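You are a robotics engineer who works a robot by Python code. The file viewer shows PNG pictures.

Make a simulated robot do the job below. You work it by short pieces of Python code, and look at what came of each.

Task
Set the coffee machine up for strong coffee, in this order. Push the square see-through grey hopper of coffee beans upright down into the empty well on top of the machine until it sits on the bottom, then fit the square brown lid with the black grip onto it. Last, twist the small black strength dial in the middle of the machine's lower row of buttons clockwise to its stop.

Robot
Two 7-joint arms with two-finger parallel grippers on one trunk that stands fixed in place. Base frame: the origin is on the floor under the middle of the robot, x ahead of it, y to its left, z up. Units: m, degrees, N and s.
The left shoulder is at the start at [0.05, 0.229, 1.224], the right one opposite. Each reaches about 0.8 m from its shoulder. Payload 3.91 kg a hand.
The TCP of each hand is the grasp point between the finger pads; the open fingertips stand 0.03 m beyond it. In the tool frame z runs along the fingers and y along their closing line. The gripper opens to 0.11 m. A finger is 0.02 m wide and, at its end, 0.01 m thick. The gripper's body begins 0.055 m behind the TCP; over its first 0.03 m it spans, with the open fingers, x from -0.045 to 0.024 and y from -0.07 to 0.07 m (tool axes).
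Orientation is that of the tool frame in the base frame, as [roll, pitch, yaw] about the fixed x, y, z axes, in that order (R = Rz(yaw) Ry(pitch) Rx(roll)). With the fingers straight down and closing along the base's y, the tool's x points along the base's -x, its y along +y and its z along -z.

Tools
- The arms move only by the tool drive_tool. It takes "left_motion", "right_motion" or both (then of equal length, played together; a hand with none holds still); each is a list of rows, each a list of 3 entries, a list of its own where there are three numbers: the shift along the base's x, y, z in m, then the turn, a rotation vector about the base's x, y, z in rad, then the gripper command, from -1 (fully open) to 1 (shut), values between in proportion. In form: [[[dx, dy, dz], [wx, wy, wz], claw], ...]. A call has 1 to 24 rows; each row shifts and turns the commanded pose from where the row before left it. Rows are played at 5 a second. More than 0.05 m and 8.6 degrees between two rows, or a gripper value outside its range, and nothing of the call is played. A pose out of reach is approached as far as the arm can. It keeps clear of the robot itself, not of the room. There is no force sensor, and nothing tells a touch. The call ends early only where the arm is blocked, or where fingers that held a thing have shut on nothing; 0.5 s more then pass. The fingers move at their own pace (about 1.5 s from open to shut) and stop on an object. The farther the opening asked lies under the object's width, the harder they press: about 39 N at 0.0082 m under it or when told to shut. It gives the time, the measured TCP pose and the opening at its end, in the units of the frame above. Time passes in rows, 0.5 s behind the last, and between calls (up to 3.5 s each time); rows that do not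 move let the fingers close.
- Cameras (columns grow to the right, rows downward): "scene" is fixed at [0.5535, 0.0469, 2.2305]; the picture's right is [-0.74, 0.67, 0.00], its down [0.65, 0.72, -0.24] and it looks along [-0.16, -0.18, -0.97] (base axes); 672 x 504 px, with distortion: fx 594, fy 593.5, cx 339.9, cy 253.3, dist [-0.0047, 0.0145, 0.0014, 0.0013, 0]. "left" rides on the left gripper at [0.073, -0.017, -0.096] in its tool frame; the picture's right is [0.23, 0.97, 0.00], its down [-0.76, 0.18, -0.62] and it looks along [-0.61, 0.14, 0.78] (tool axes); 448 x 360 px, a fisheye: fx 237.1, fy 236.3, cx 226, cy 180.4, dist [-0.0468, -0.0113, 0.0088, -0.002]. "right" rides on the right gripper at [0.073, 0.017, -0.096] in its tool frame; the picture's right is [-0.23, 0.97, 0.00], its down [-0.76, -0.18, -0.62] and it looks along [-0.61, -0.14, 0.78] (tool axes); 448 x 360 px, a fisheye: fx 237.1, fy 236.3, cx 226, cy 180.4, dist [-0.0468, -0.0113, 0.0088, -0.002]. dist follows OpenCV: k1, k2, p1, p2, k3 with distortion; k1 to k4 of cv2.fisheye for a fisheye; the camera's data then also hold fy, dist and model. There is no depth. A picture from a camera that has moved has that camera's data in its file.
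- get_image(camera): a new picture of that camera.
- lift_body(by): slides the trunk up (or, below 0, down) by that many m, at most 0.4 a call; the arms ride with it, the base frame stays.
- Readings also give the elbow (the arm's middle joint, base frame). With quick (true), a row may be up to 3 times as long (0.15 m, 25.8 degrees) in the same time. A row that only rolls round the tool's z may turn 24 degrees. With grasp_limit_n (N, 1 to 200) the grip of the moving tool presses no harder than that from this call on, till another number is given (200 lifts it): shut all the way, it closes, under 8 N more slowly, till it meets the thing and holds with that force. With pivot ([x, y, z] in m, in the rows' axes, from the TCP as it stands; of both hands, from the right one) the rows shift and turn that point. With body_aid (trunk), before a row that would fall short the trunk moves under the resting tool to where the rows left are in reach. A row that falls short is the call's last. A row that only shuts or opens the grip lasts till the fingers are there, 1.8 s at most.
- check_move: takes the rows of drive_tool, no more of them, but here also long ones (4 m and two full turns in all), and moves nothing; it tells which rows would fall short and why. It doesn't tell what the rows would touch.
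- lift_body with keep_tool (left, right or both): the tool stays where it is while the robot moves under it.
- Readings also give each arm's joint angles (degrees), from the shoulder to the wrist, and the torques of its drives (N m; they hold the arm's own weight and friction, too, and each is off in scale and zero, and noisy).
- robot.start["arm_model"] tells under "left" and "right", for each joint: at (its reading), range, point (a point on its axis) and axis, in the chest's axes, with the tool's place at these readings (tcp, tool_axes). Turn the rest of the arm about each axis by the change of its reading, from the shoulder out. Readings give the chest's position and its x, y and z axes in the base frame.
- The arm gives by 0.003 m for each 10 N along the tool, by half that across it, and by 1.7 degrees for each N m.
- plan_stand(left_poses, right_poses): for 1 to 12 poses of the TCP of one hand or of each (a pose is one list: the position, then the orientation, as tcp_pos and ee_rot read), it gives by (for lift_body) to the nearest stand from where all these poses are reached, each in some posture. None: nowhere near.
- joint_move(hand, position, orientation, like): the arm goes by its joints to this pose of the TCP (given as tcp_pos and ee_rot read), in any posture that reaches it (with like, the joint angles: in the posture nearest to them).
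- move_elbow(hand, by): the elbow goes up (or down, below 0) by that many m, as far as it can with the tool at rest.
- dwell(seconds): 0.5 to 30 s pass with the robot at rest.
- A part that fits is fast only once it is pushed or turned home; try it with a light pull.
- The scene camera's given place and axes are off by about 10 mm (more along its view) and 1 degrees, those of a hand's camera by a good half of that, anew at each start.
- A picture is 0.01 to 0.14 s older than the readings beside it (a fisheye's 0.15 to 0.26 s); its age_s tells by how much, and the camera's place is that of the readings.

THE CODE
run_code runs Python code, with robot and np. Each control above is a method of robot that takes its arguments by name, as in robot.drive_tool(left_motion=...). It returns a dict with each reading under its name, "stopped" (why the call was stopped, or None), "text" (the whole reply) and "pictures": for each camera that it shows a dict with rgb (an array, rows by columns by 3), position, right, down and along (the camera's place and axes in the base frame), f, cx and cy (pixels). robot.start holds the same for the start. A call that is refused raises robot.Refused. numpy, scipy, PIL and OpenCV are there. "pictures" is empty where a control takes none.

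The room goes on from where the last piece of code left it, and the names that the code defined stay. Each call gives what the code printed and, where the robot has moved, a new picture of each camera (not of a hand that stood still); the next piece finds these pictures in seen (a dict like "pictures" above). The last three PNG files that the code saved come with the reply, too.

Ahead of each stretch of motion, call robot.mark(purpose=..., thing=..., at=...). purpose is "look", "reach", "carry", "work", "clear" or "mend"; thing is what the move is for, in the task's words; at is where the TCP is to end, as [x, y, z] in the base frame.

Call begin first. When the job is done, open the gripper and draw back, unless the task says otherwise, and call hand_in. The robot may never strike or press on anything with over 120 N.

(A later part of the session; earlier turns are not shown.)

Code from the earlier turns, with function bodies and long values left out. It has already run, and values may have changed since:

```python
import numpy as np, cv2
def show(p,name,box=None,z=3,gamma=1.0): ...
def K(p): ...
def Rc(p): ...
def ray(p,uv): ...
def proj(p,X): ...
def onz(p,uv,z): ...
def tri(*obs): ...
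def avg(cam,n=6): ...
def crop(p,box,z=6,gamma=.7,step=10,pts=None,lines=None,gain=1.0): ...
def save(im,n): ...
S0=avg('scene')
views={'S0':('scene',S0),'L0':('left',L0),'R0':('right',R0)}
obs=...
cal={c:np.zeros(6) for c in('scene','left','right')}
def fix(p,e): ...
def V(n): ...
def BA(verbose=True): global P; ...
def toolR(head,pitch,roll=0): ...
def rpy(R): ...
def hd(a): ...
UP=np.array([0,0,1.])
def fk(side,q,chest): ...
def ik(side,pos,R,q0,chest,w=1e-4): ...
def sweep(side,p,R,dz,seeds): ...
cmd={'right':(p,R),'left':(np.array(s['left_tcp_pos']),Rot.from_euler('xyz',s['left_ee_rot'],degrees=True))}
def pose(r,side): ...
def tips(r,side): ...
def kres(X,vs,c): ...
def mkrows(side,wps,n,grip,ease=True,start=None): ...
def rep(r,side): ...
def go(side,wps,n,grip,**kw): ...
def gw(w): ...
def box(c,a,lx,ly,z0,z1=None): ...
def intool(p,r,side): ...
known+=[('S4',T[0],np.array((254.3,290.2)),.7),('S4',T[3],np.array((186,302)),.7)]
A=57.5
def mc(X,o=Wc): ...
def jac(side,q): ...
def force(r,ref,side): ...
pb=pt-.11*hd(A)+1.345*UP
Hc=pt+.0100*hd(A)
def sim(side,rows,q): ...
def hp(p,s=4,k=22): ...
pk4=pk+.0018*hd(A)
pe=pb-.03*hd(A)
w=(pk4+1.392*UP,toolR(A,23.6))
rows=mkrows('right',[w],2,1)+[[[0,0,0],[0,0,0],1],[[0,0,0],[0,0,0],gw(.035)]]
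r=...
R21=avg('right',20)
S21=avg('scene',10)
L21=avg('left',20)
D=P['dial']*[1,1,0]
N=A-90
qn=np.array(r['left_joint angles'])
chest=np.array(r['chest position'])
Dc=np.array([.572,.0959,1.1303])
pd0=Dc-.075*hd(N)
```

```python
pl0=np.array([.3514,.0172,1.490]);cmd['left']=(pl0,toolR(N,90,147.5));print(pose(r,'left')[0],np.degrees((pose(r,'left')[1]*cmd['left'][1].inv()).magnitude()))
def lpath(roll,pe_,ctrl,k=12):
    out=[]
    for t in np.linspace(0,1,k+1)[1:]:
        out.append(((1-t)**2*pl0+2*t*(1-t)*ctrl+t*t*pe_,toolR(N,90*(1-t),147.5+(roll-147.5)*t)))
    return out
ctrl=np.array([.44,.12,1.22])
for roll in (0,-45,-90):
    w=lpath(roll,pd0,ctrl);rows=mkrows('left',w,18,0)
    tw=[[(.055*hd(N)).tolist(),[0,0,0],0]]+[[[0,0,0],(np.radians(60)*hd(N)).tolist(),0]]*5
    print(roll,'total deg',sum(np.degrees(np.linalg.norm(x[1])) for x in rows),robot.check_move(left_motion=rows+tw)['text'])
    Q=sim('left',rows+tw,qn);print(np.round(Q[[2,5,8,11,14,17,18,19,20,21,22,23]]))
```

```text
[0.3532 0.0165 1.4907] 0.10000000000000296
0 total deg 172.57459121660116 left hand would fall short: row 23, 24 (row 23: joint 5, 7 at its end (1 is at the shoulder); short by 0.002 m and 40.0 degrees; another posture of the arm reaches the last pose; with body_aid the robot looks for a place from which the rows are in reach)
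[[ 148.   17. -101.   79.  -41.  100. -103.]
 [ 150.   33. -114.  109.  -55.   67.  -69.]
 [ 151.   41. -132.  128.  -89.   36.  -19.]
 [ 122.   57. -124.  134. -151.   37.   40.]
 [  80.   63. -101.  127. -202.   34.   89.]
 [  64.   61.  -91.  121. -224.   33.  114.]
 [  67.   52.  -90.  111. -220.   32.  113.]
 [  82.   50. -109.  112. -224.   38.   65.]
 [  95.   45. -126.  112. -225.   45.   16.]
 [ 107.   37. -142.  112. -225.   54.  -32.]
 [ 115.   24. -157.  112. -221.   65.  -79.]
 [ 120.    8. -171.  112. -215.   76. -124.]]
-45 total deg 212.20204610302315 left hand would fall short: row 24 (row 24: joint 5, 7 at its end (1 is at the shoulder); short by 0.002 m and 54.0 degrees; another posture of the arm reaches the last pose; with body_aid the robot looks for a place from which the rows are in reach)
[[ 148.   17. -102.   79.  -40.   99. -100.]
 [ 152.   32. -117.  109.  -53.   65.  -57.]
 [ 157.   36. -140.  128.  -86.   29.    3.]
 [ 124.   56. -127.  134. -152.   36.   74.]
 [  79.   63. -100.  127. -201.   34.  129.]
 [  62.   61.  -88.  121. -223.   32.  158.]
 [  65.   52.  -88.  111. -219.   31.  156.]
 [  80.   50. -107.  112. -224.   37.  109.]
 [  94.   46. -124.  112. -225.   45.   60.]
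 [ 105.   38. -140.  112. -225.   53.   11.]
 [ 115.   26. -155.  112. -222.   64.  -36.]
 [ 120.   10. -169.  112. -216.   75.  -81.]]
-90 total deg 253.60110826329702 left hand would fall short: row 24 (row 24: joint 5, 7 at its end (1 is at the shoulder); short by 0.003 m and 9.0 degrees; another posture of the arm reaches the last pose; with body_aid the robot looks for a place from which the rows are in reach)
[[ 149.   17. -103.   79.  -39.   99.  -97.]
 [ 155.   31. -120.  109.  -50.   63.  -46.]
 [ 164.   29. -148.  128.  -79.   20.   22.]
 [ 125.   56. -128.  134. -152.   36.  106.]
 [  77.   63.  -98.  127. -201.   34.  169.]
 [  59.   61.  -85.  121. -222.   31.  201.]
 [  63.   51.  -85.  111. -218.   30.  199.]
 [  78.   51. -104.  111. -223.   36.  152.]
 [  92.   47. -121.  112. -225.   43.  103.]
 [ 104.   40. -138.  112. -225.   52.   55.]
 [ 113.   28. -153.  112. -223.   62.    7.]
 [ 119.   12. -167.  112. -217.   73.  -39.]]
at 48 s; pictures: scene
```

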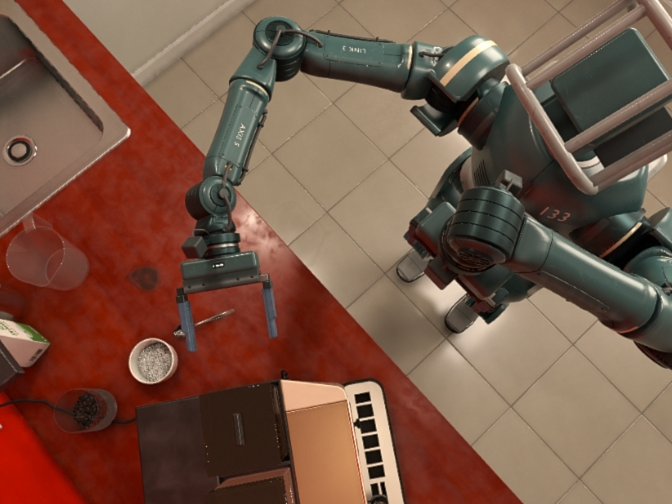

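```python
w=lpath(-90,pd0,ctrl)
n=38
rows=mkrows('left',w,n,np.r_[np.linspace(-1,gw(.036),20),gw(.036)*np.ones(n-20)])
print(max(np.degrees(np.linalg.norm(x[1])) for x in rows))
t=robot.check_move(left_motion=rows[:24])['text'];print(t)
if t.startswith('every'):
    robot.mark(purpose='reach',thing='strength dial',at=(Dc-.026*hd(N)).tolist())
    r=robot.drive_tool(left_motion=rows[:24]);print(r['stopped'],r['left_tcp_pos'],r['left_joint angles'],r['left_elbow']);r22=r
    L22=avg('left',8);views['L22']=('left',L22)
    t=robot.check_move(left_motion=rows[24:])['text'];print(t)
    if not r['stopped'] and t.startswith('every'):
        r=robot.drive_tool(left_motion=rows[24:]);cmd['left']=w[-1];rep(r,'left');r23=r;print(r['left_elbow'])
        L23=avg('left',12);S23=avg('scene',12);views['L23']=('left',L23);views['S23']=('scene',S23)
        save(crop(L23,(140,20,310,190),7),'a.png');save(crop(S23,(335,380,445,460),10),'b.png')
    save(crop(L22,(0,0,448,300),3,step=20),'c.png')
```

```text
8.343624360698447
every row is in reach
None [0.4617, 0.1167, 1.2126] [120.7, 56.7, -117.1, 133.6, -134.9, 40.8, 81.5] [0.2135, 0.4776, 1.3627]
every row is in reach
t 56.7 stopped None pos [0.5086 0.1364 1.1312] err mm [-0.1  0.2  0.9] rot err [ 0.28  0.06 -0.2 ] w 0.036
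  q [10.6, 34.0, -21.2, 121.4, -150.5, 24.2, 98.8] tau [9.21, 3.27, 3.71, 5.34, -0.05, -0.79, -0.05] chest z 1.28
[0.1159, 0.3961, 1.0278]
at 57 s; pictures: scene, left, a.png, b.png, c.png
```

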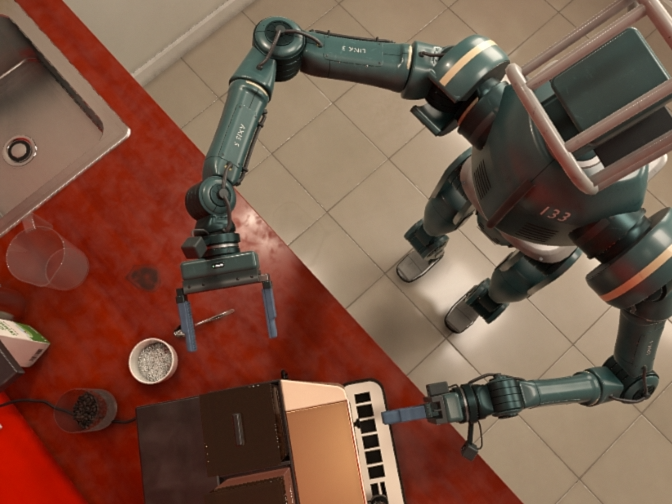

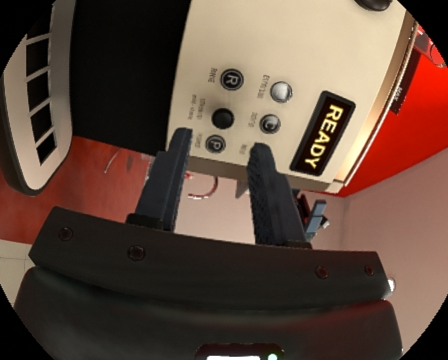

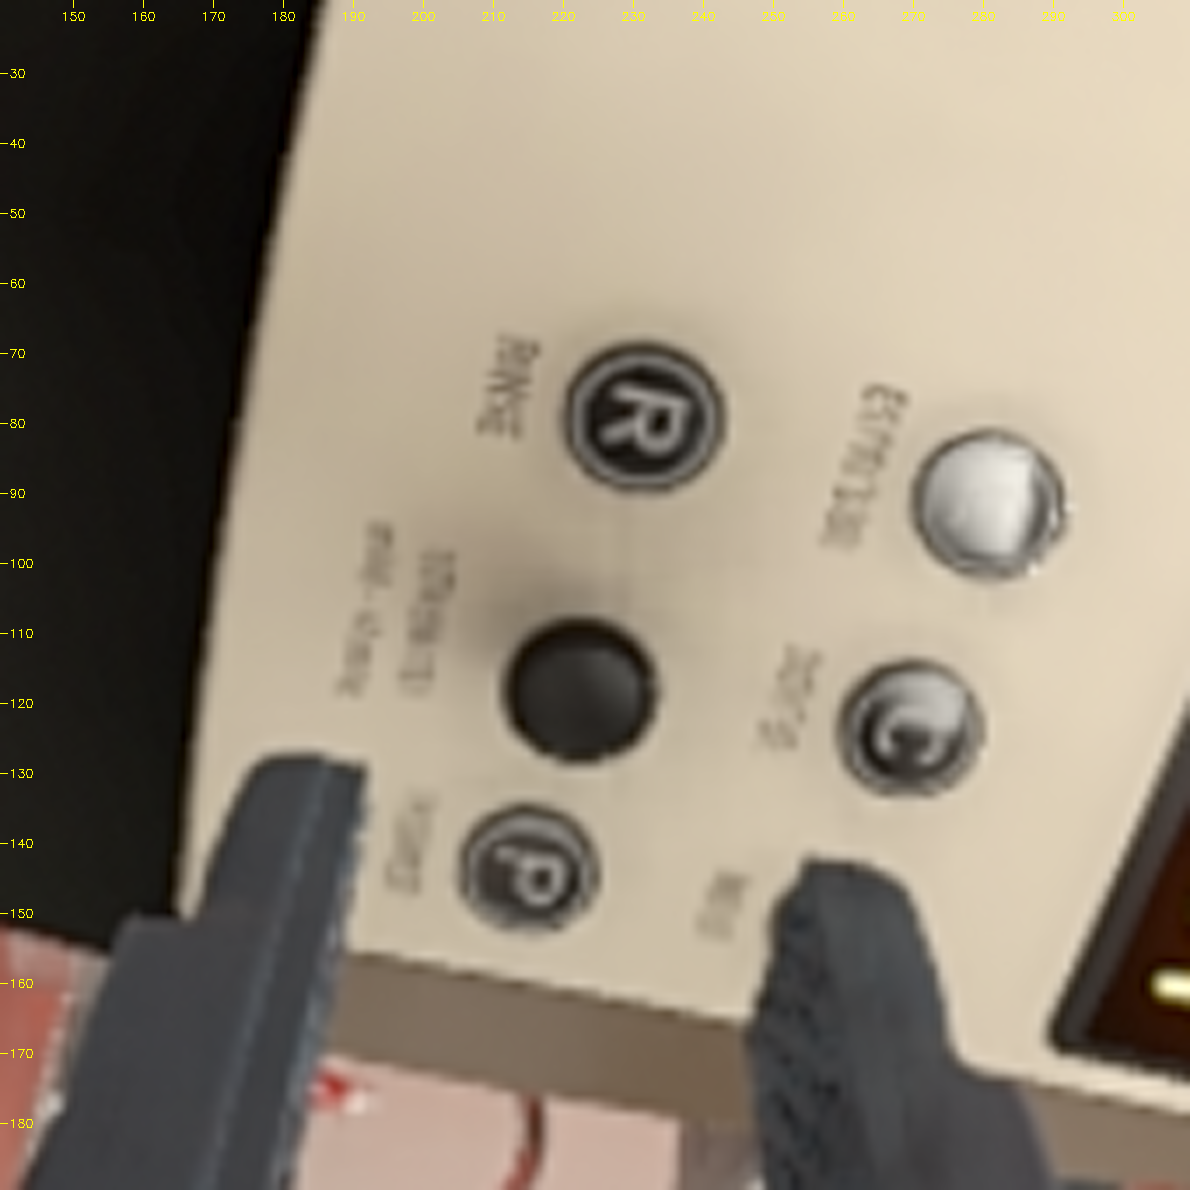

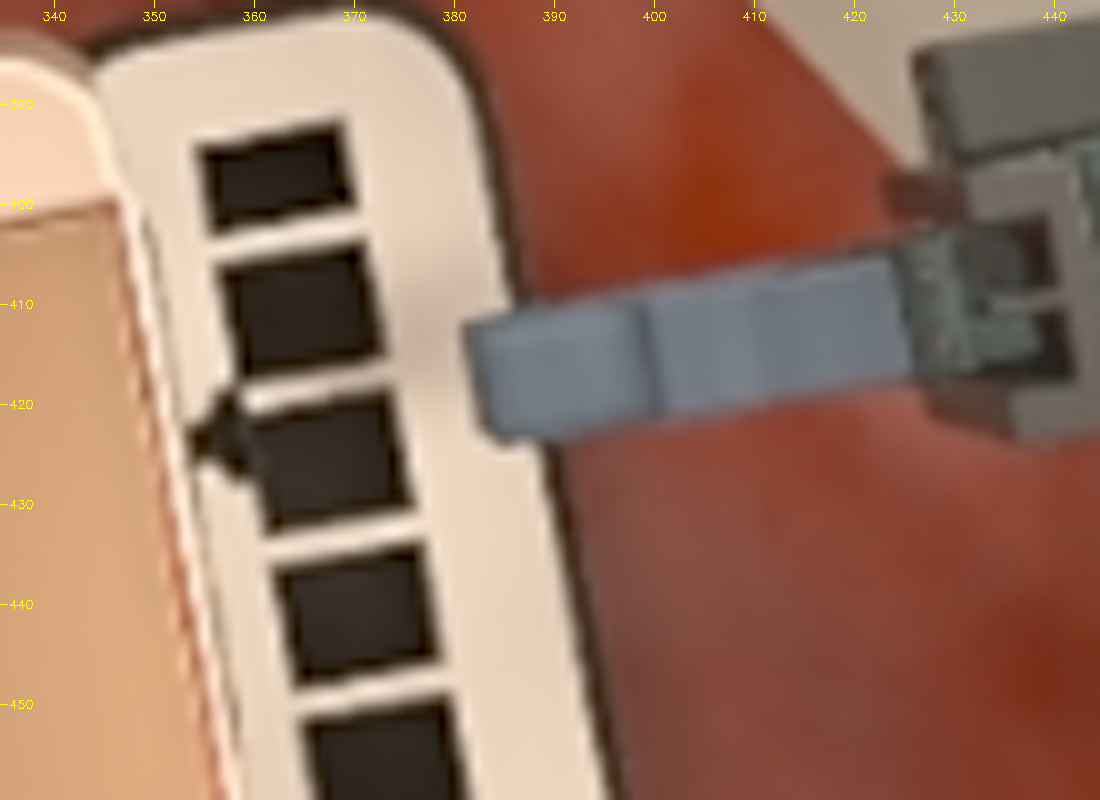

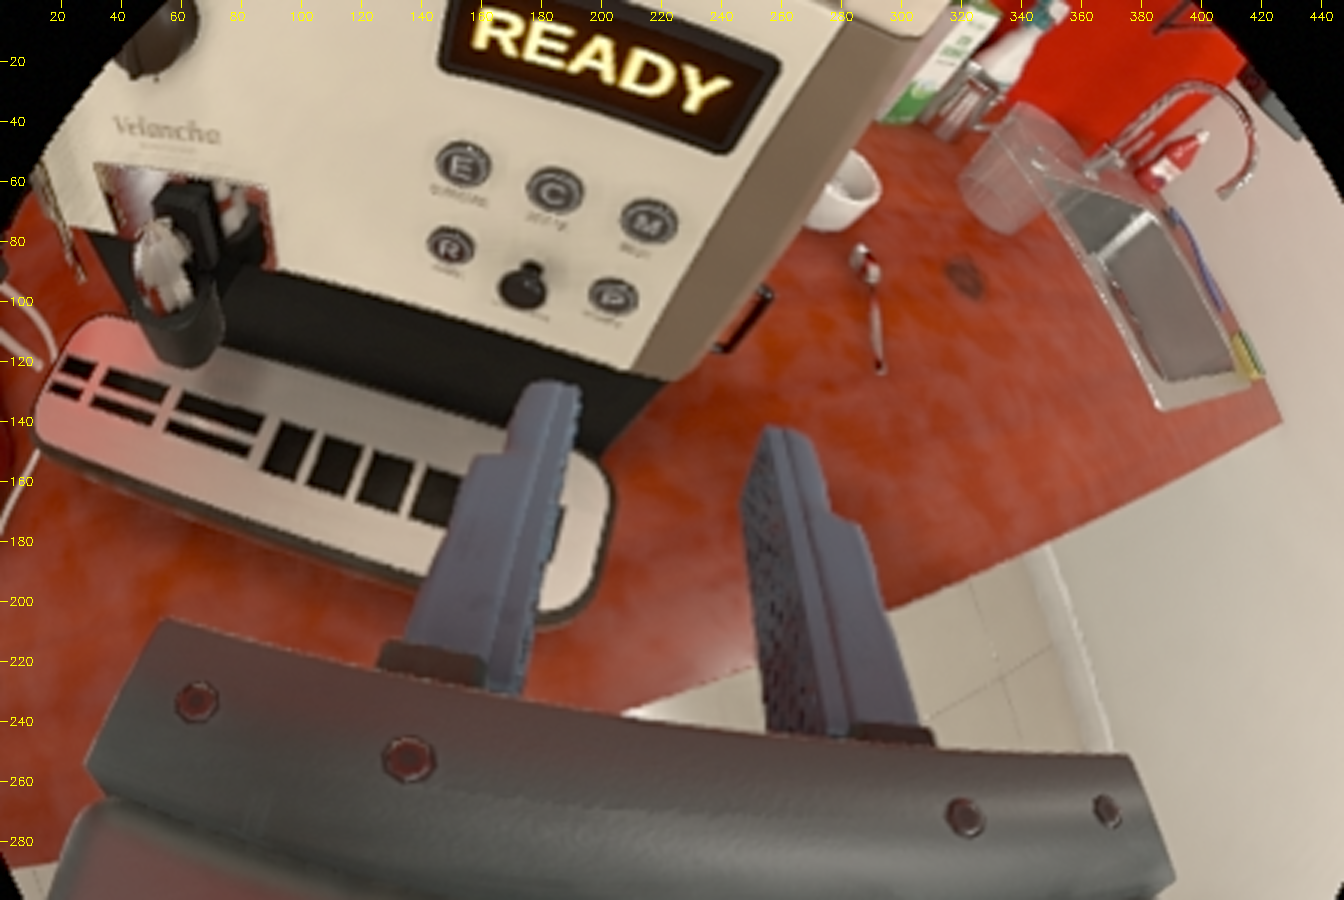

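```python
def blob(p,uv,rad,th=.6):
    g=p['rgb'].mean(2);y,x=np.mgrid[:g.shape[0],:g.shape[1]];m=np.hypot(x-uv[0],y-uv[1])<rad
    b=(m&(g<th*np.percentile(g[m],90))).astype(np.uint8)
    c=max(cv2.findContours(b,cv2.RETR_EXTERNAL,cv2.CHAIN_APPROX_NONE)[0],key=len);e=cv2.fitEllipse(cv2.convexHull(c));return np.round(e[0],1),np.round(e[1],1)
new={'b_lr':((204,98.7),(215,143.6)),'b_ll':((150,81.7),(231.4,79)),'b_um':((184.5,62.7),(269.5,123.5)),'b_ul':((154,54.3),(280.7,91.5)),'dial':((174,95.3),(222.3,118.2))}
for k,(a,b) in new.items():
    obs[k]['L22']=a;obs[k]['L23']=b
obs['b_ur']['L22']=(215.7,73.3)
T=tips(r23,'left');print(proj(V('L23'),T),proj(V('S23'),T))
known+=[('L23',T[0],np.array((192,129)),1.2),('L23',T[2],np.array((254,142)),1.2)]
BA(False)
for k in['dial','b_lr','b_ll','b_ur','b_um','b_ul']: print(k,P[k],mc(P[k],Dc*[1,1,0]),{v:np.round(proj(V(v),P[k])-uv,1).tolist() for v,uv in obs[k].items()})
print(proj(V('L23'),T),proj(V('S23'),T),cal['left'])
print(intool(L22,r22,'left')['position'],intool(L23,r23,'left')['position'])
print('diam',22/237*np.linalg.norm(V('L23')['position']-P['dial']))
def circ(c,rad): return [c+rad*(np.cos(t)*hd(A)+np.sin(t)*UP) for t in np.linspace(0,2*np.pi,25)]
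Ls=[circ(P['dial']+d*hd(N),.0087) for d in(-.0025,.0025)]+[circ(P['dial']+.012*hd(N),.004)]
save(np.hstack([crop(V('L22'),(155,75,195,115),16,gain=1.5),crop(V('L22'),(155,75,195,115),16,gain=1.5,lines=Ls)]),'a.png')
save(np.hstack([crop(V('L23'),(202,98,242,138),16,gain=3),crop(V('L23'),(202,98,242,138),16,gain=1.5,lines=Ls)]),'b.png')
```

```text
[[190.8016 125.8102]
 [185.8516 154.083 ]
 [250.8172 138.0166]
 [241.8347 164.7311]] [[382.786  423.7492]
 [380.7524 412.4348]
 [384.0859 424.6736]
 [381.9781 412.9752]]
dial [0.5719 0.0961 1.1342] [[   0.1    0.2 1134.2]] {'S0': [-0.4, -0.3], 'L0': [-0.2, 0.9], 'R0': [0.8, -0.3], 'L21': [0.3, -0.4], 'L22': [0.5, 0.7], 'L23': [0.2, -0.5]}
b_lr [0.5639 0.0662 1.1341] [[ -29.4   -9.1 1134.1]] {'L0': [-0.2, 0.6], 'L21': [0.4, -0.3], 'R0': [0.3, 0.4], 'L22': [0.3, 0.3], 'L23': [-0.1, -0.1]}
b_ll [0.5954 0.1168 1.1341] [[  30.2   -8.5 1134.1]] {'L0': [-0.0, 0.4], 'L21': [0.3, -0.5], 'R0': [0.3, -0.2], 'L22': [0.2, -0.2], 'L23': [-0.1, -0.0]}
b_ur [0.5651 0.0664 1.1732] [[ -28.6  -10.  1173.2]] {'L0': [-0.3, 0.6], 'L21': [0.4, -0.0], 'R0': [-0.0, 0.4], 'L22': [0.0, 0.4]}
b_um [0.5799 0.0919 1.174 ] [[   0.8   -8.8 1174. ]] {'L0': [0.1, 0.6], 'L21': [0.3, -0.3], 'R0': [0.3, 0.1], 'L22': [0.6, 0.4], 'L23': [0.1, -0.4]}
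b_ul [0.5954 0.1173 1.1738] [[  30.6   -8.2 1173.8]] {'L0': [0.0, 0.3], 'L21': [0.5, -0.6], 'R0': [0.3, -0.0], 'L22': [0.4, -0.0], 'L23': [-0.0, -0.2]}
[[189.9097 126.8039]
 [185.1494 154.8081]
 [249.7055 138.7168]
 [240.883  165.1949]] [[382.8062 423.3777]
 [380.7729 412.0867]
 [384.0985 424.2999]
 [381.9912 412.6263]] [ 0.0042 -0.001   0.0007  0.0076 -0.0056 -0.0048]
[ 0.0734 -0.0166 -0.0953] [ 0.0716 -0.0162 -0.0947]
diam 0.01709612805431191
at 57 s; pictures: a.png, b.png
```

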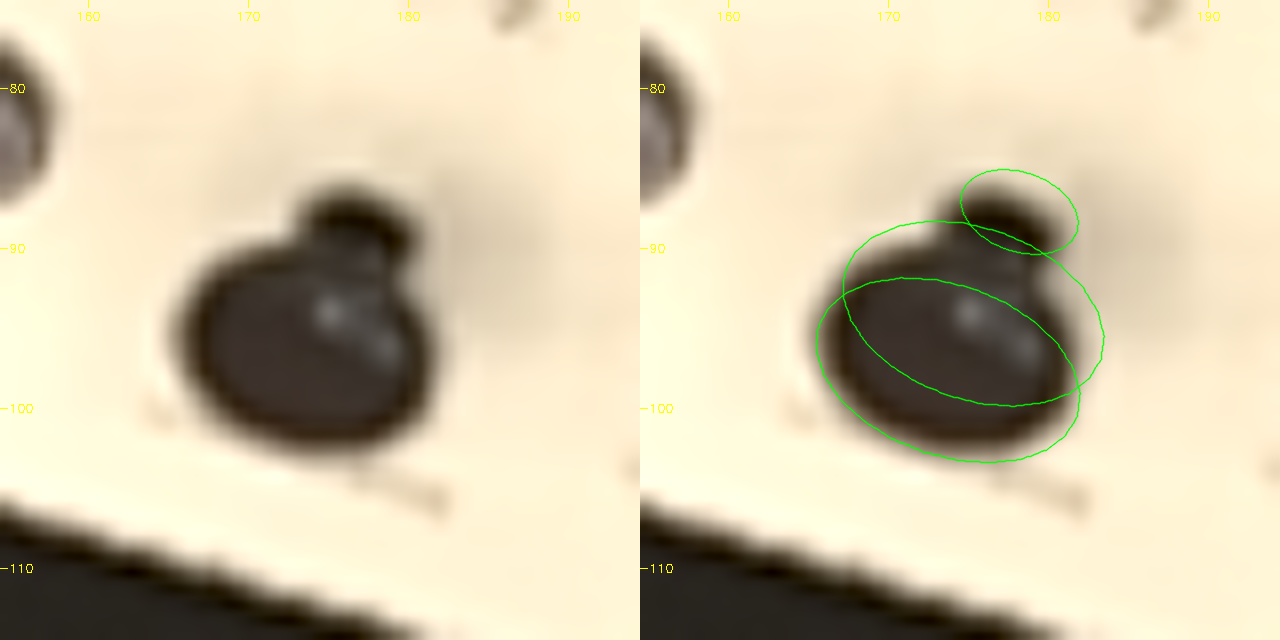

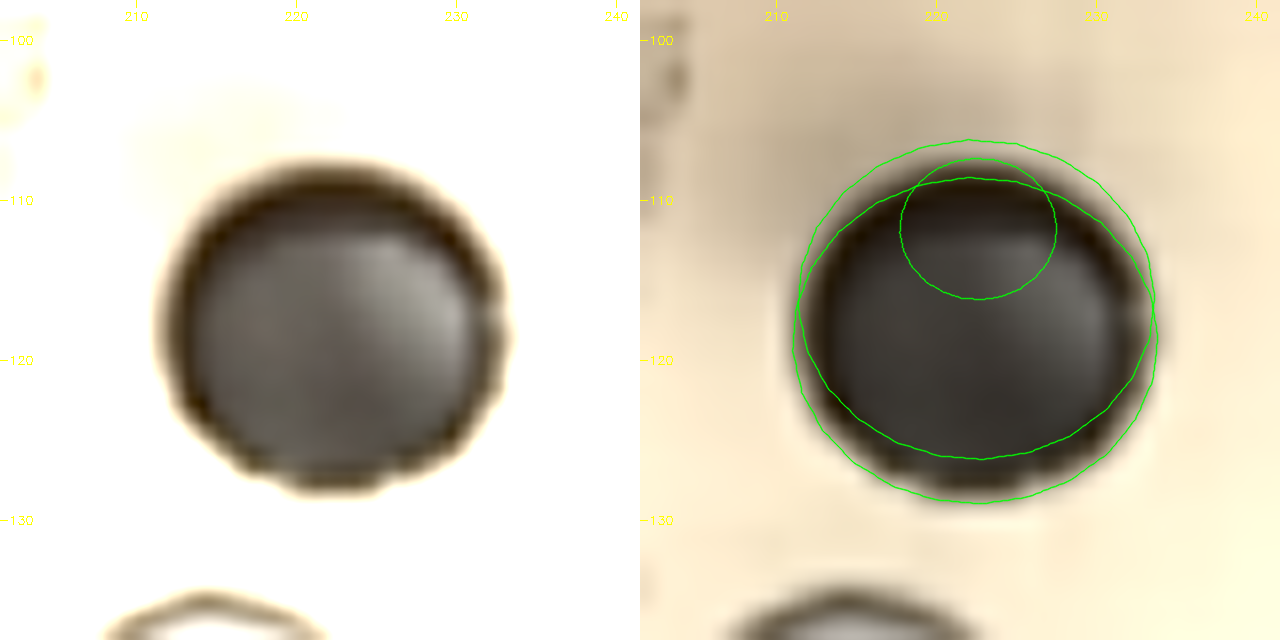

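```python
Dc=np.array([.5719,.0961,1.1325])+.0007*hd(A)
pd1=Dc-.026*hd(N)
rows=mkrows('left',[(pd1,toolR(N,0,-90))],6,gw(.028))
print(robot.check_move(left_motion=rows+[[[0,0,0],(np.radians(20)*hd(N)).tolist(),0]]*16)['text'])
r=go('left',[(pd1,toolR(N,0,-90))],6,gw(.028));r24=r;print(force(r,r23,'left'))
L24=avg('left',12);S24=avg('scene',12);views['L24']=('left',L24);views['S24']=('scene',S24)
T=tips(r24,'left')
save(crop(L24,(175,95,275,195),11,gain=1.5,gamma=.55,pts=proj(V('L24'),np.vstack([T,P['dial']]))),'a.png')
save(np.hstack([crop(S23,(340,400,385,445),15),crop(S24,(340,400,385,445),15)]),'b.png')
print(intool(L24,r24,'left')['position'])
```

```text
left hand would fall short: row 21, 22 (row 21: joint 5, 7 at its end (1 is at the shoulder); short by 0.001 m and 10.0 degrees; another posture of the arm reaches the last pose; with body_aid the robot looks for a place from which the rows are in reach)
t 58.2 stopped None pos [0.5502 0.1098 1.1319] err mm [-0.1 -0.9 -0.6] rot err [-0.02 -0.22 -0.3 ] w 0.0281
  q [17.2, 24.8, -22.6, 112.8, -147.3, 26.3, 89.9] tau [11.14, 1.68, 3.39, 5.43, 0.03, -0.9, -0.06] chest z 1.2796
[-6.77  5.03 -2.33 -0.15 -0.24  0.02]
[ 0.0713 -0.0169 -0.0959]
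at 58 s; pictures: scene, left, a.png, b.png
```

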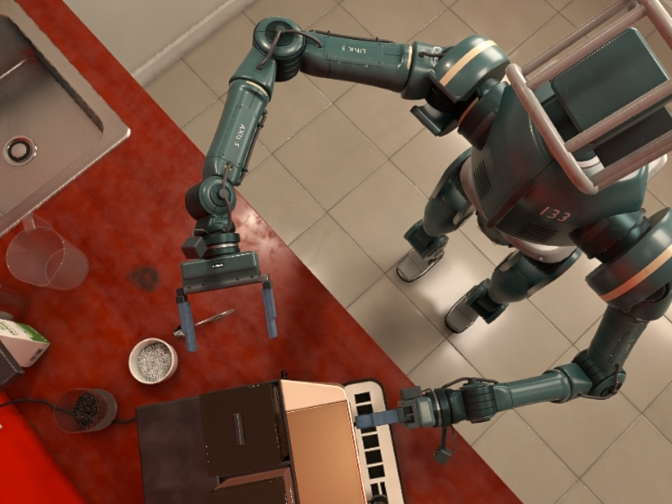

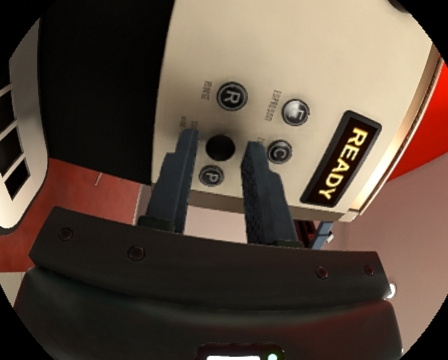

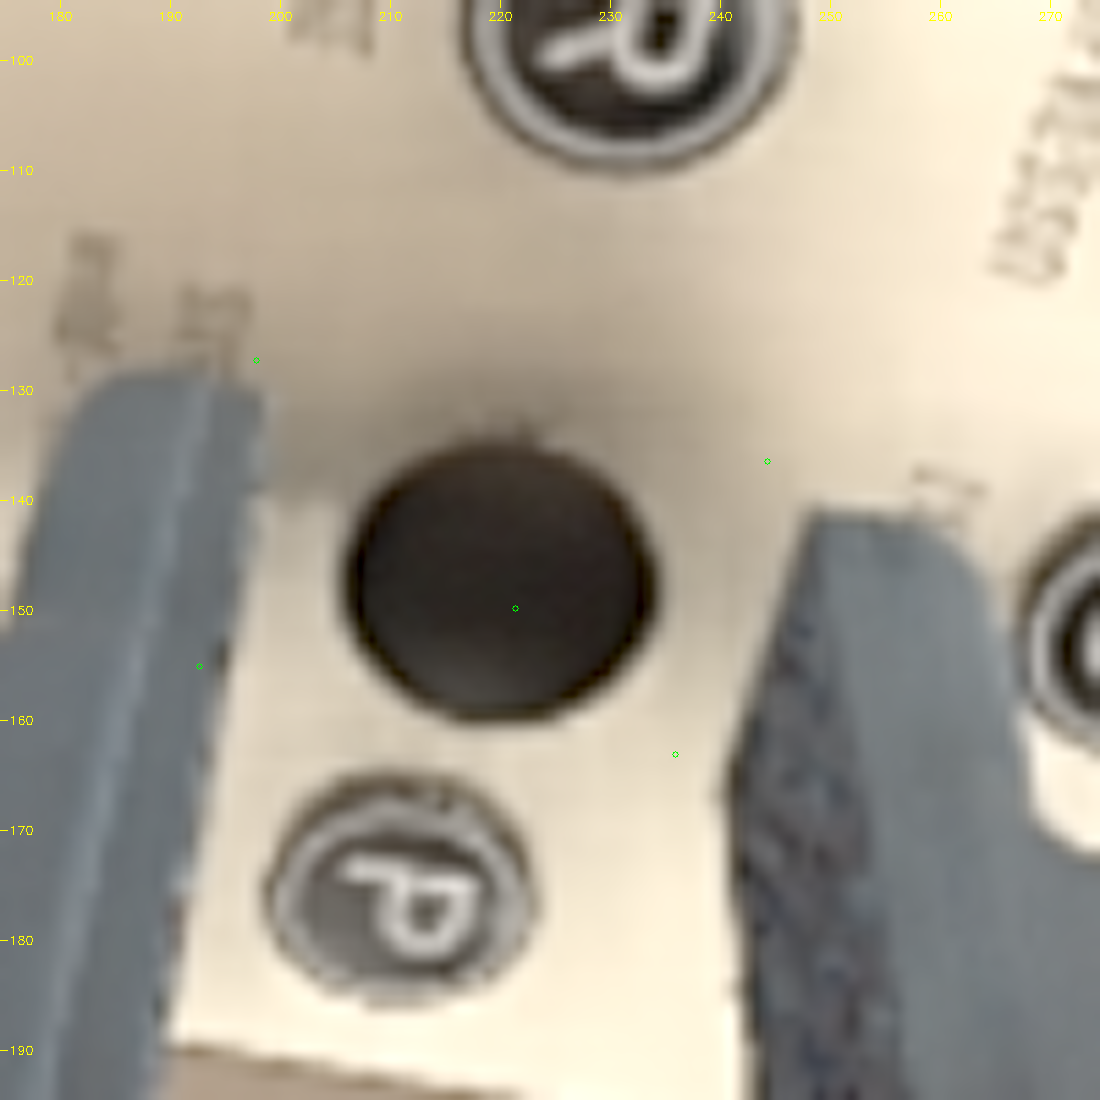

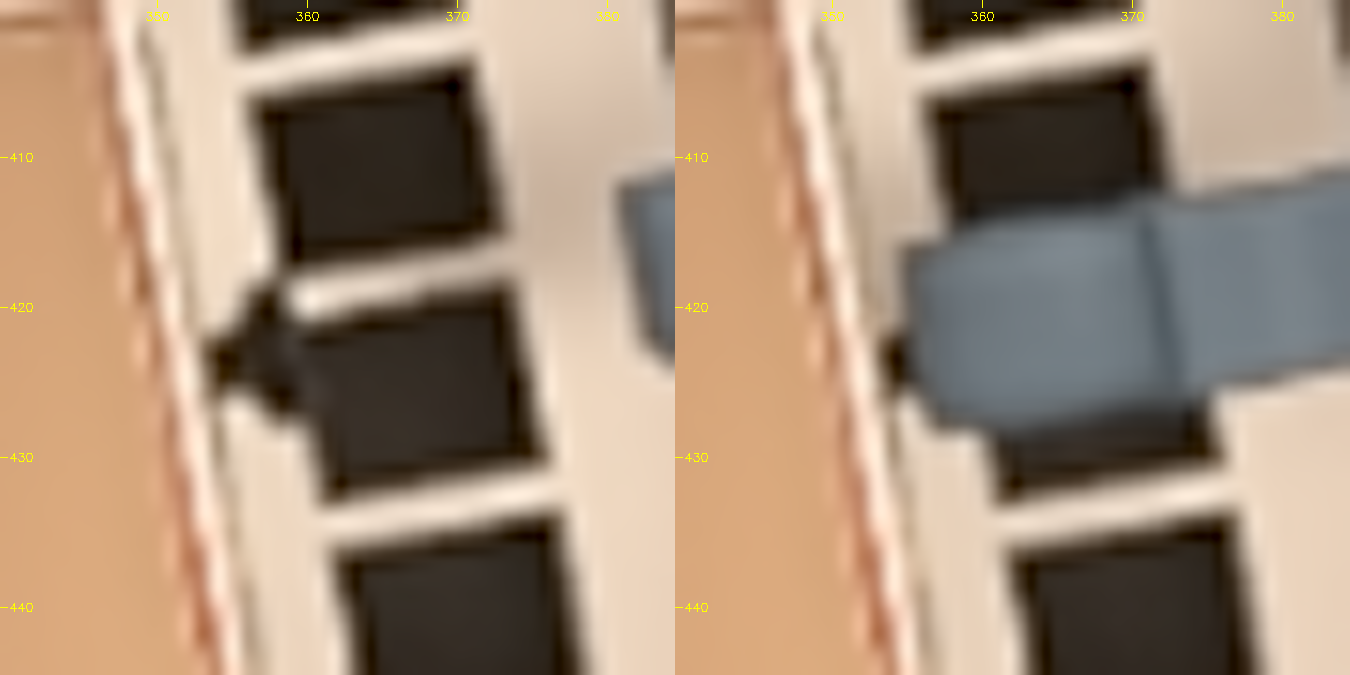

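```python
pd2=pd1+.0021*hd(A)-.0002*UP
w=(pd2,toolR(N,0,-90))
rows=mkrows('left',[w],2,gw(.024))+[[[0,0,0],[0,0,0],1]]
r=robot.drive_tool(left_motion=rows,grasp_limit_n=25);cmd['left']=w;rep(r,'left');r25=r;print(force(r,r24,'left'))
L25=avg('left',8);S25=avg('scene',8)
save(crop(L25,(175,95,275,195),9,gain=1.5,gamma=.55),'a.png')
save(np.hstack([crop(S23,(340,400,385,445),15),crop(S25,(340,400,385,445),15)]),'b.png')
```

```text
t 59.4 stopped None pos [0.5506 0.1105 1.132 ] err mm [-0.9 -1.9 -0.3] rot err [-0.11 -0.17 -0.3 ] w 0.0175
  q [17.5, 25.2, -22.6, 112.5, -146.6, 26.0, 89.8] tau [10.86, 2.0, 3.61, 5.2, 0.02, -0.82, -0.04] chest z 1.2796
[ 0.48 -1.07  0.4   0.02 -0.02  0.03]
at 59 s; pictures: scene, left, a.png, b.png
```

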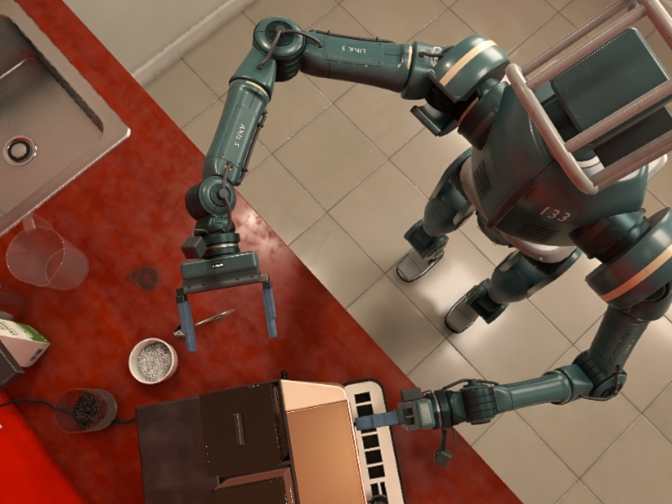

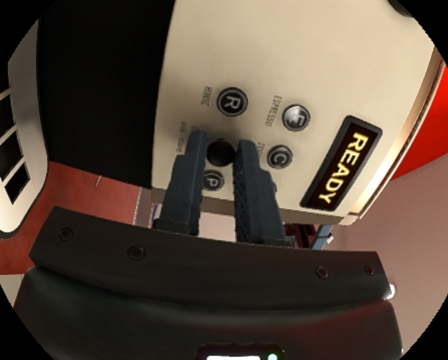

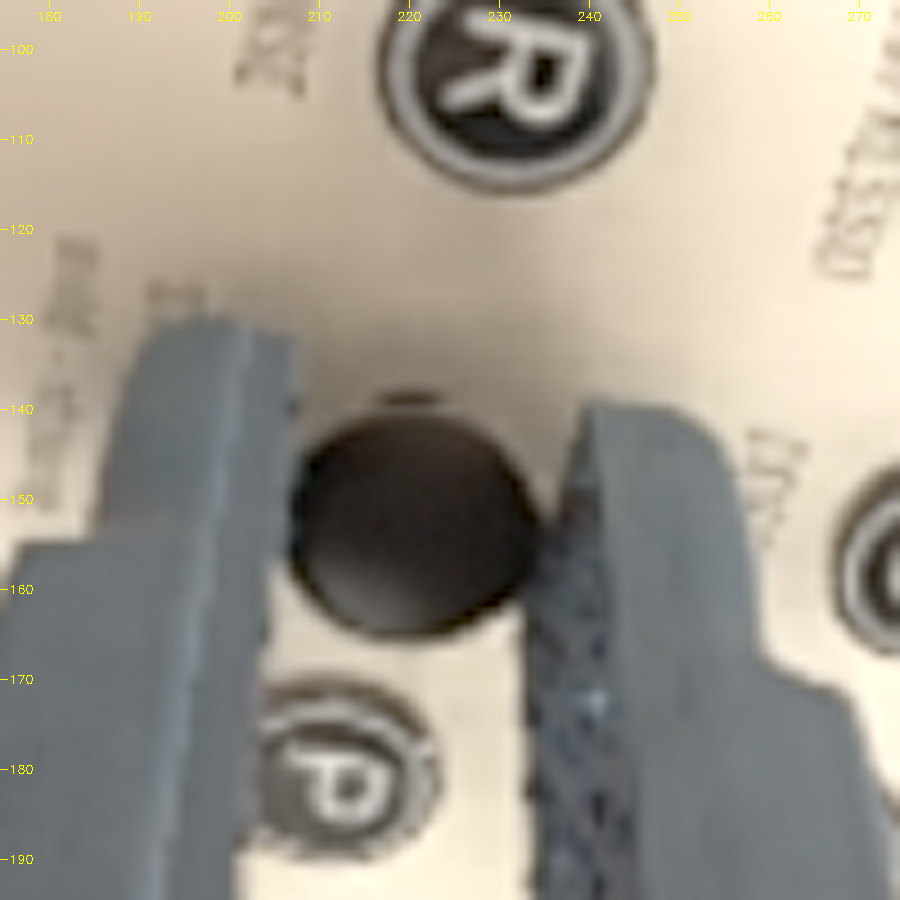

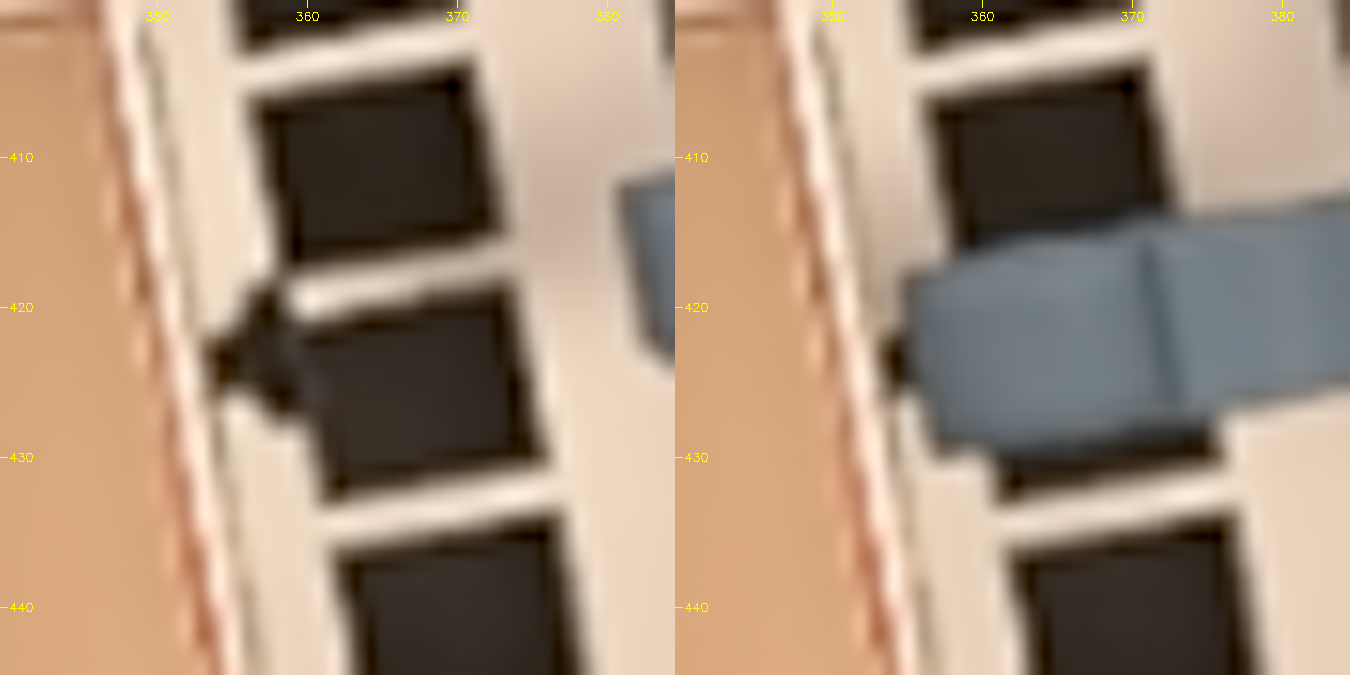

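```python
robot.mark(purpose='work',thing='strength dial',at=pd2.tolist())
roll=-90;log=[];ims=[crop(L25,(185,115,255,185),5,gain=2,gamma=.55)]
def twist(d,n):
    global roll,r
    roll+=d
    r=go('left',[(pd2,toolR(N,0,roll))],n,1);log.append((roll,r));print('  roll',roll,force(r,r25,'left'))
    ims.append(crop(avg('left',5),(185,115,255,185),5,gain=2,gamma=.55))
    return r['stopped'] or abs(r['left_joint torques'][6])>.2 or abs(r['left_grip_width']-.0175)>.0012
def sheet():
    L=ims+[ims[0]*0]*(-len(ims)%4);save(np.vstack([np.hstack(L[i:i+4]) for i in range(0,len(L),4)]),'a.png')
for i in range(5):
    if twist(30,3): break
sheet()
```

```text
t 60.4 stopped None pos [0.5505 0.1104 1.1325] err mm [-1.  -2.   0.2] rot err [ 0.31  0.11 -0.15] w 0.0175
  q [18.6, 27.1, -24.6, 112.5, -149.4, 25.5, 64.3] tau [13.4, 2.57, 5.03, 5.39, -0.32, -1.31, -0.07] chest z 1.2802
  roll -60 [-4.25 -0.38 -3.25 -0.11 -0.05 -0.01]
t 61.3 stopped None pos [0.5515 0.1116 1.132 ] err mm [ 0.  -0.8 -0.3] rot err [ 0.39  0.05 -0.27] w 0.0175
  q [18.6, 27.2, -24.5, 112.6, -148.9, 25.6, 33.9] tau [12.97, 3.3, 6.23, 4.73, -0.36, -1.42, -0.11] chest z 1.2785
  roll -30 [-4.01 -3.94 -2.49  0.03  0.16  0.22]
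t 62.2 stopped None pos [0.5506 0.1109 1.1343] err mm [-0.9 -1.5  2. ] rot err [-0.2   0.02 -0.1 ] w 0.0175
  q [18.8, 27.1, -24.7, 112.7, -150.0, 25.4, 5.4] tau [11.47, 3.75, 4.68, 2.9, -0.48, -0.45, -0.24] chest z 1.2788
  roll 0 [-6.45 -2.02  1.46 -0.19  0.08  0.19]
at 62 s; pictures: scene, left, a.png
```

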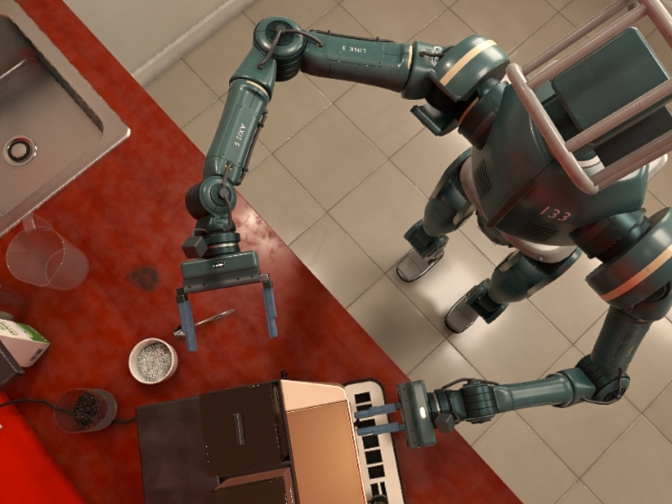

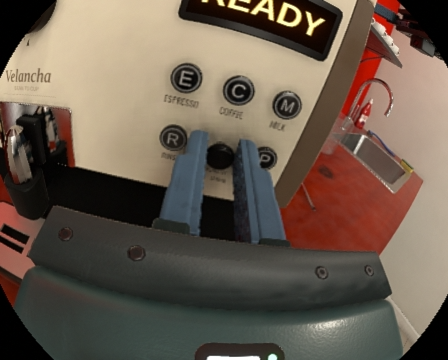

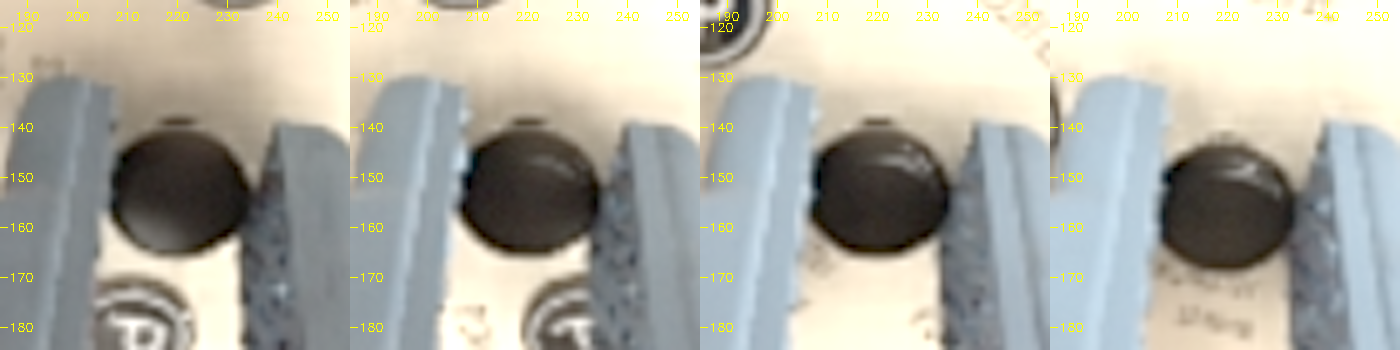

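```python
roll+=16
r=go('left',[(pd2,toolR(N,0,roll))],4,1,grasp_limit_n=36);print(force(r,r25,'left'))
L26=avg('left',8)
ims.append(crop(L26,(185,115,255,185),5,gain=2,gamma=.55));sheet()
save(crop(L26,(150,50,320,210),7,gain=1.2),'b.png')
```

```text
t 63.2 stopped None pos [0.5506 0.1111 1.1335] err mm [-0.9 -1.3  1.2] rot err [-0.61 -0.02 -0.05] w 0.0175
  q [18.6, 27.2, -24.9, 112.6, -150.5, 24.8, -9.9] tau [11.03, 4.25, 4.8, 2.67, -0.65, -0.57, -0.32] chest z 1.2784
[-5.49 -3.22  2.57 -0.11  0.38  0.14]
at 63 s; pictures: scene, left, a.png, b.png
```

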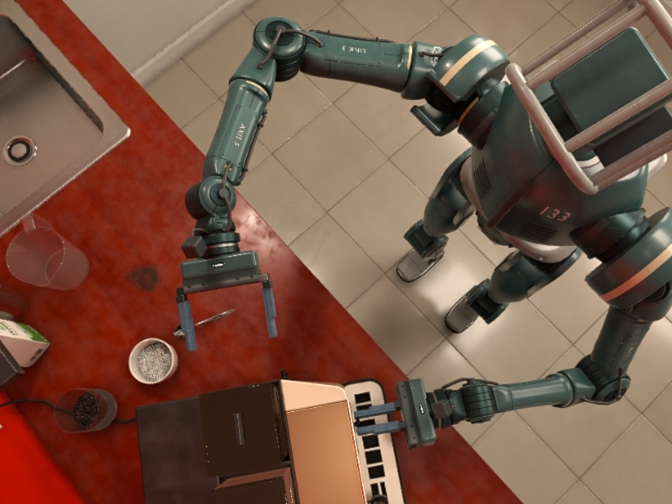

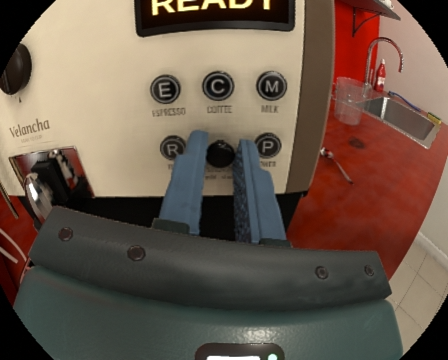

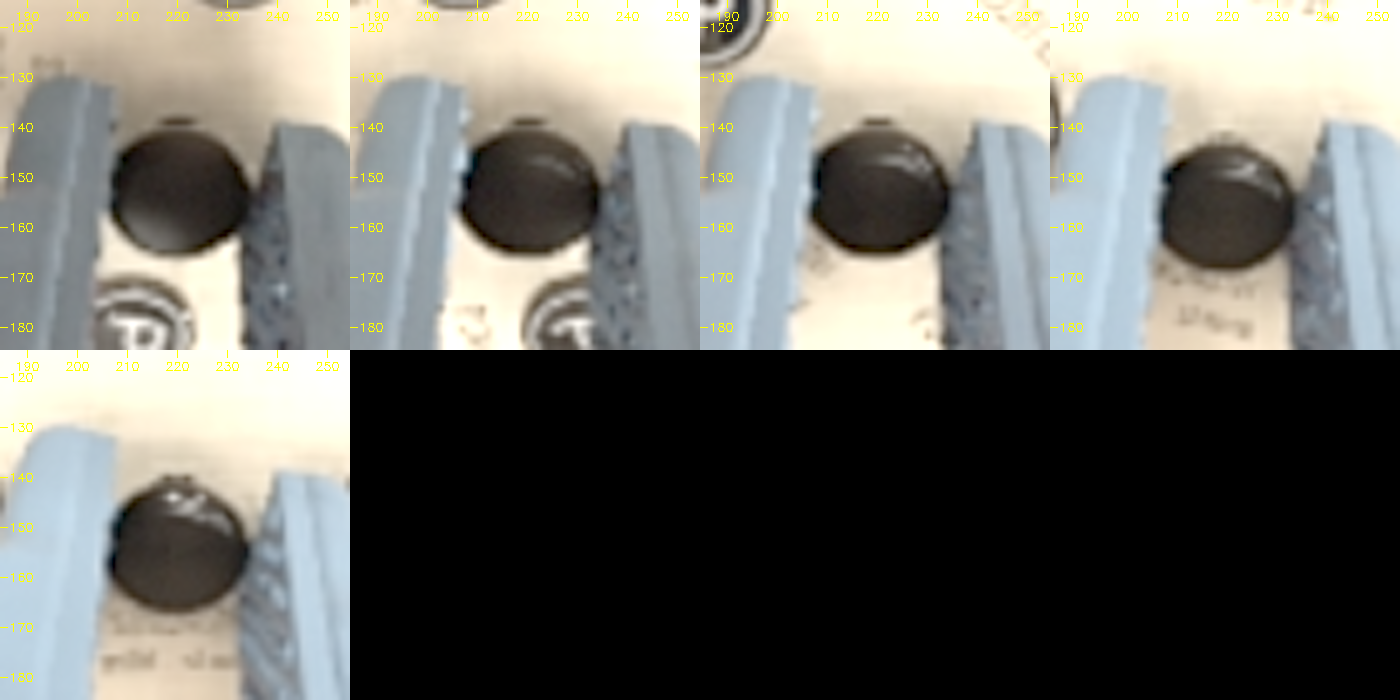

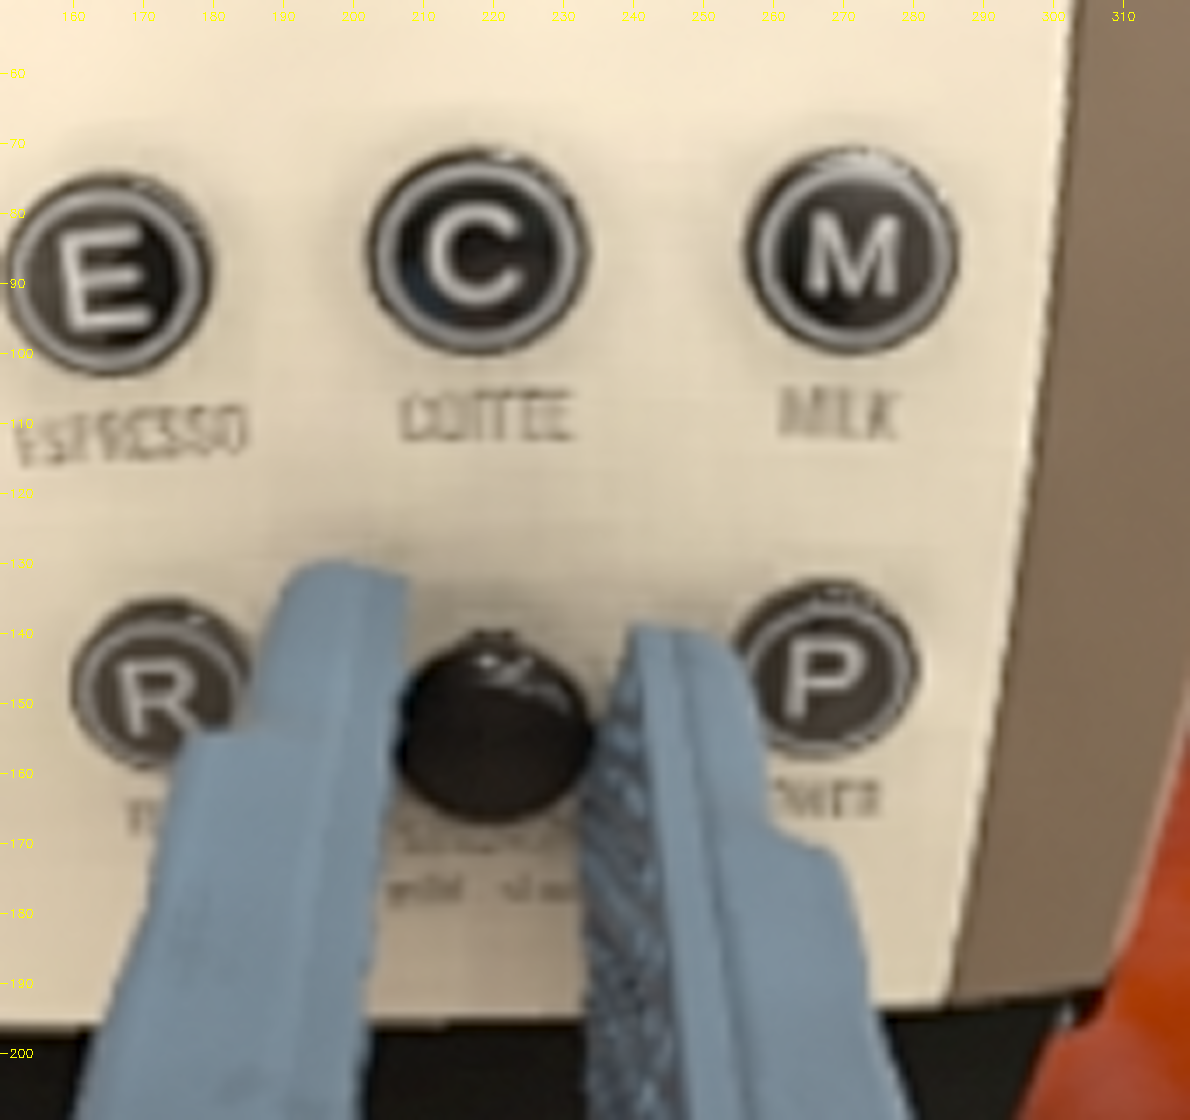

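```python
pz=pd2-.08*hd(N)
robot.mark(purpose='clear',thing='strength dial',at=pz.tolist())
r=robot.drive_tool(left_motion=[[[0,0,0],[0,0,0],gw(.026)]]);rep(r,'left');print(force(r,r25,'left'))
g=np.r_[gw(.026),gw(.026),np.linspace(gw(.045),-1,6)]
t=robot.check_move(left_motion=mkrows('left',[(pz,toolR(N,0,roll))],8,g))['text'];print(t)
if t.startswith('every') and abs(r['left_joint torques'][6])<.18:
    r=go('left',[(pz,toolR(N,0,roll))],8,g)
Lf=avg('left');Sf=avg('scene');Rf=avg('right')
save(crop(Lf,(100,0,340,180),5),'a.png')
a=crop(S0,(0,0,672,504),2,step=100);b=crop(Sf,(0,0,672,504),2,step=100);save(np.dstack([a[...,1],b[...,1],b[...,1]]),'b.png')
a=crop(R21,(110,0,330,200),5,gain=2);b=crop(Rf,(110,0,330,200),5,gain=2);save(np.dstack([a[...,1],b[...,1],b[...,1]]),'c.png')
```

```text
t 63.8 stopped None pos [0.5521 0.1099 1.1321] err mm [ 0.6 -2.5 -0.2] rot err [ 0.2  -0.06  0.01] w 0.0253
  q [19.0, 27.8, -25.2, 112.4, -150.4, 24.9, -10.1] tau [11.34, 2.13, 4.08, 5.19, -0.09, -0.78, 0.01] chest z 1.2784
[-0.69 -0.34 -0.92 -0.06 -0.16 -0.12]
every row is in reach
t 65.6 stopped None pos [0.4853 0.154  1.1324] err mm [ 1.3 -1.4  0.1] rot err [ 0.03  0.24 -0.17] w 0.11
  q [4.1, 35.3, -15.7, 125.9, -146.0, 24.3, -11.3] tau [8.26, 4.02, 4.3, 5.3, 0.09, -0.99, -0.04] chest z 1.279
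at 66 s; pictures: scene, left, a.png, b.png, c.png
```

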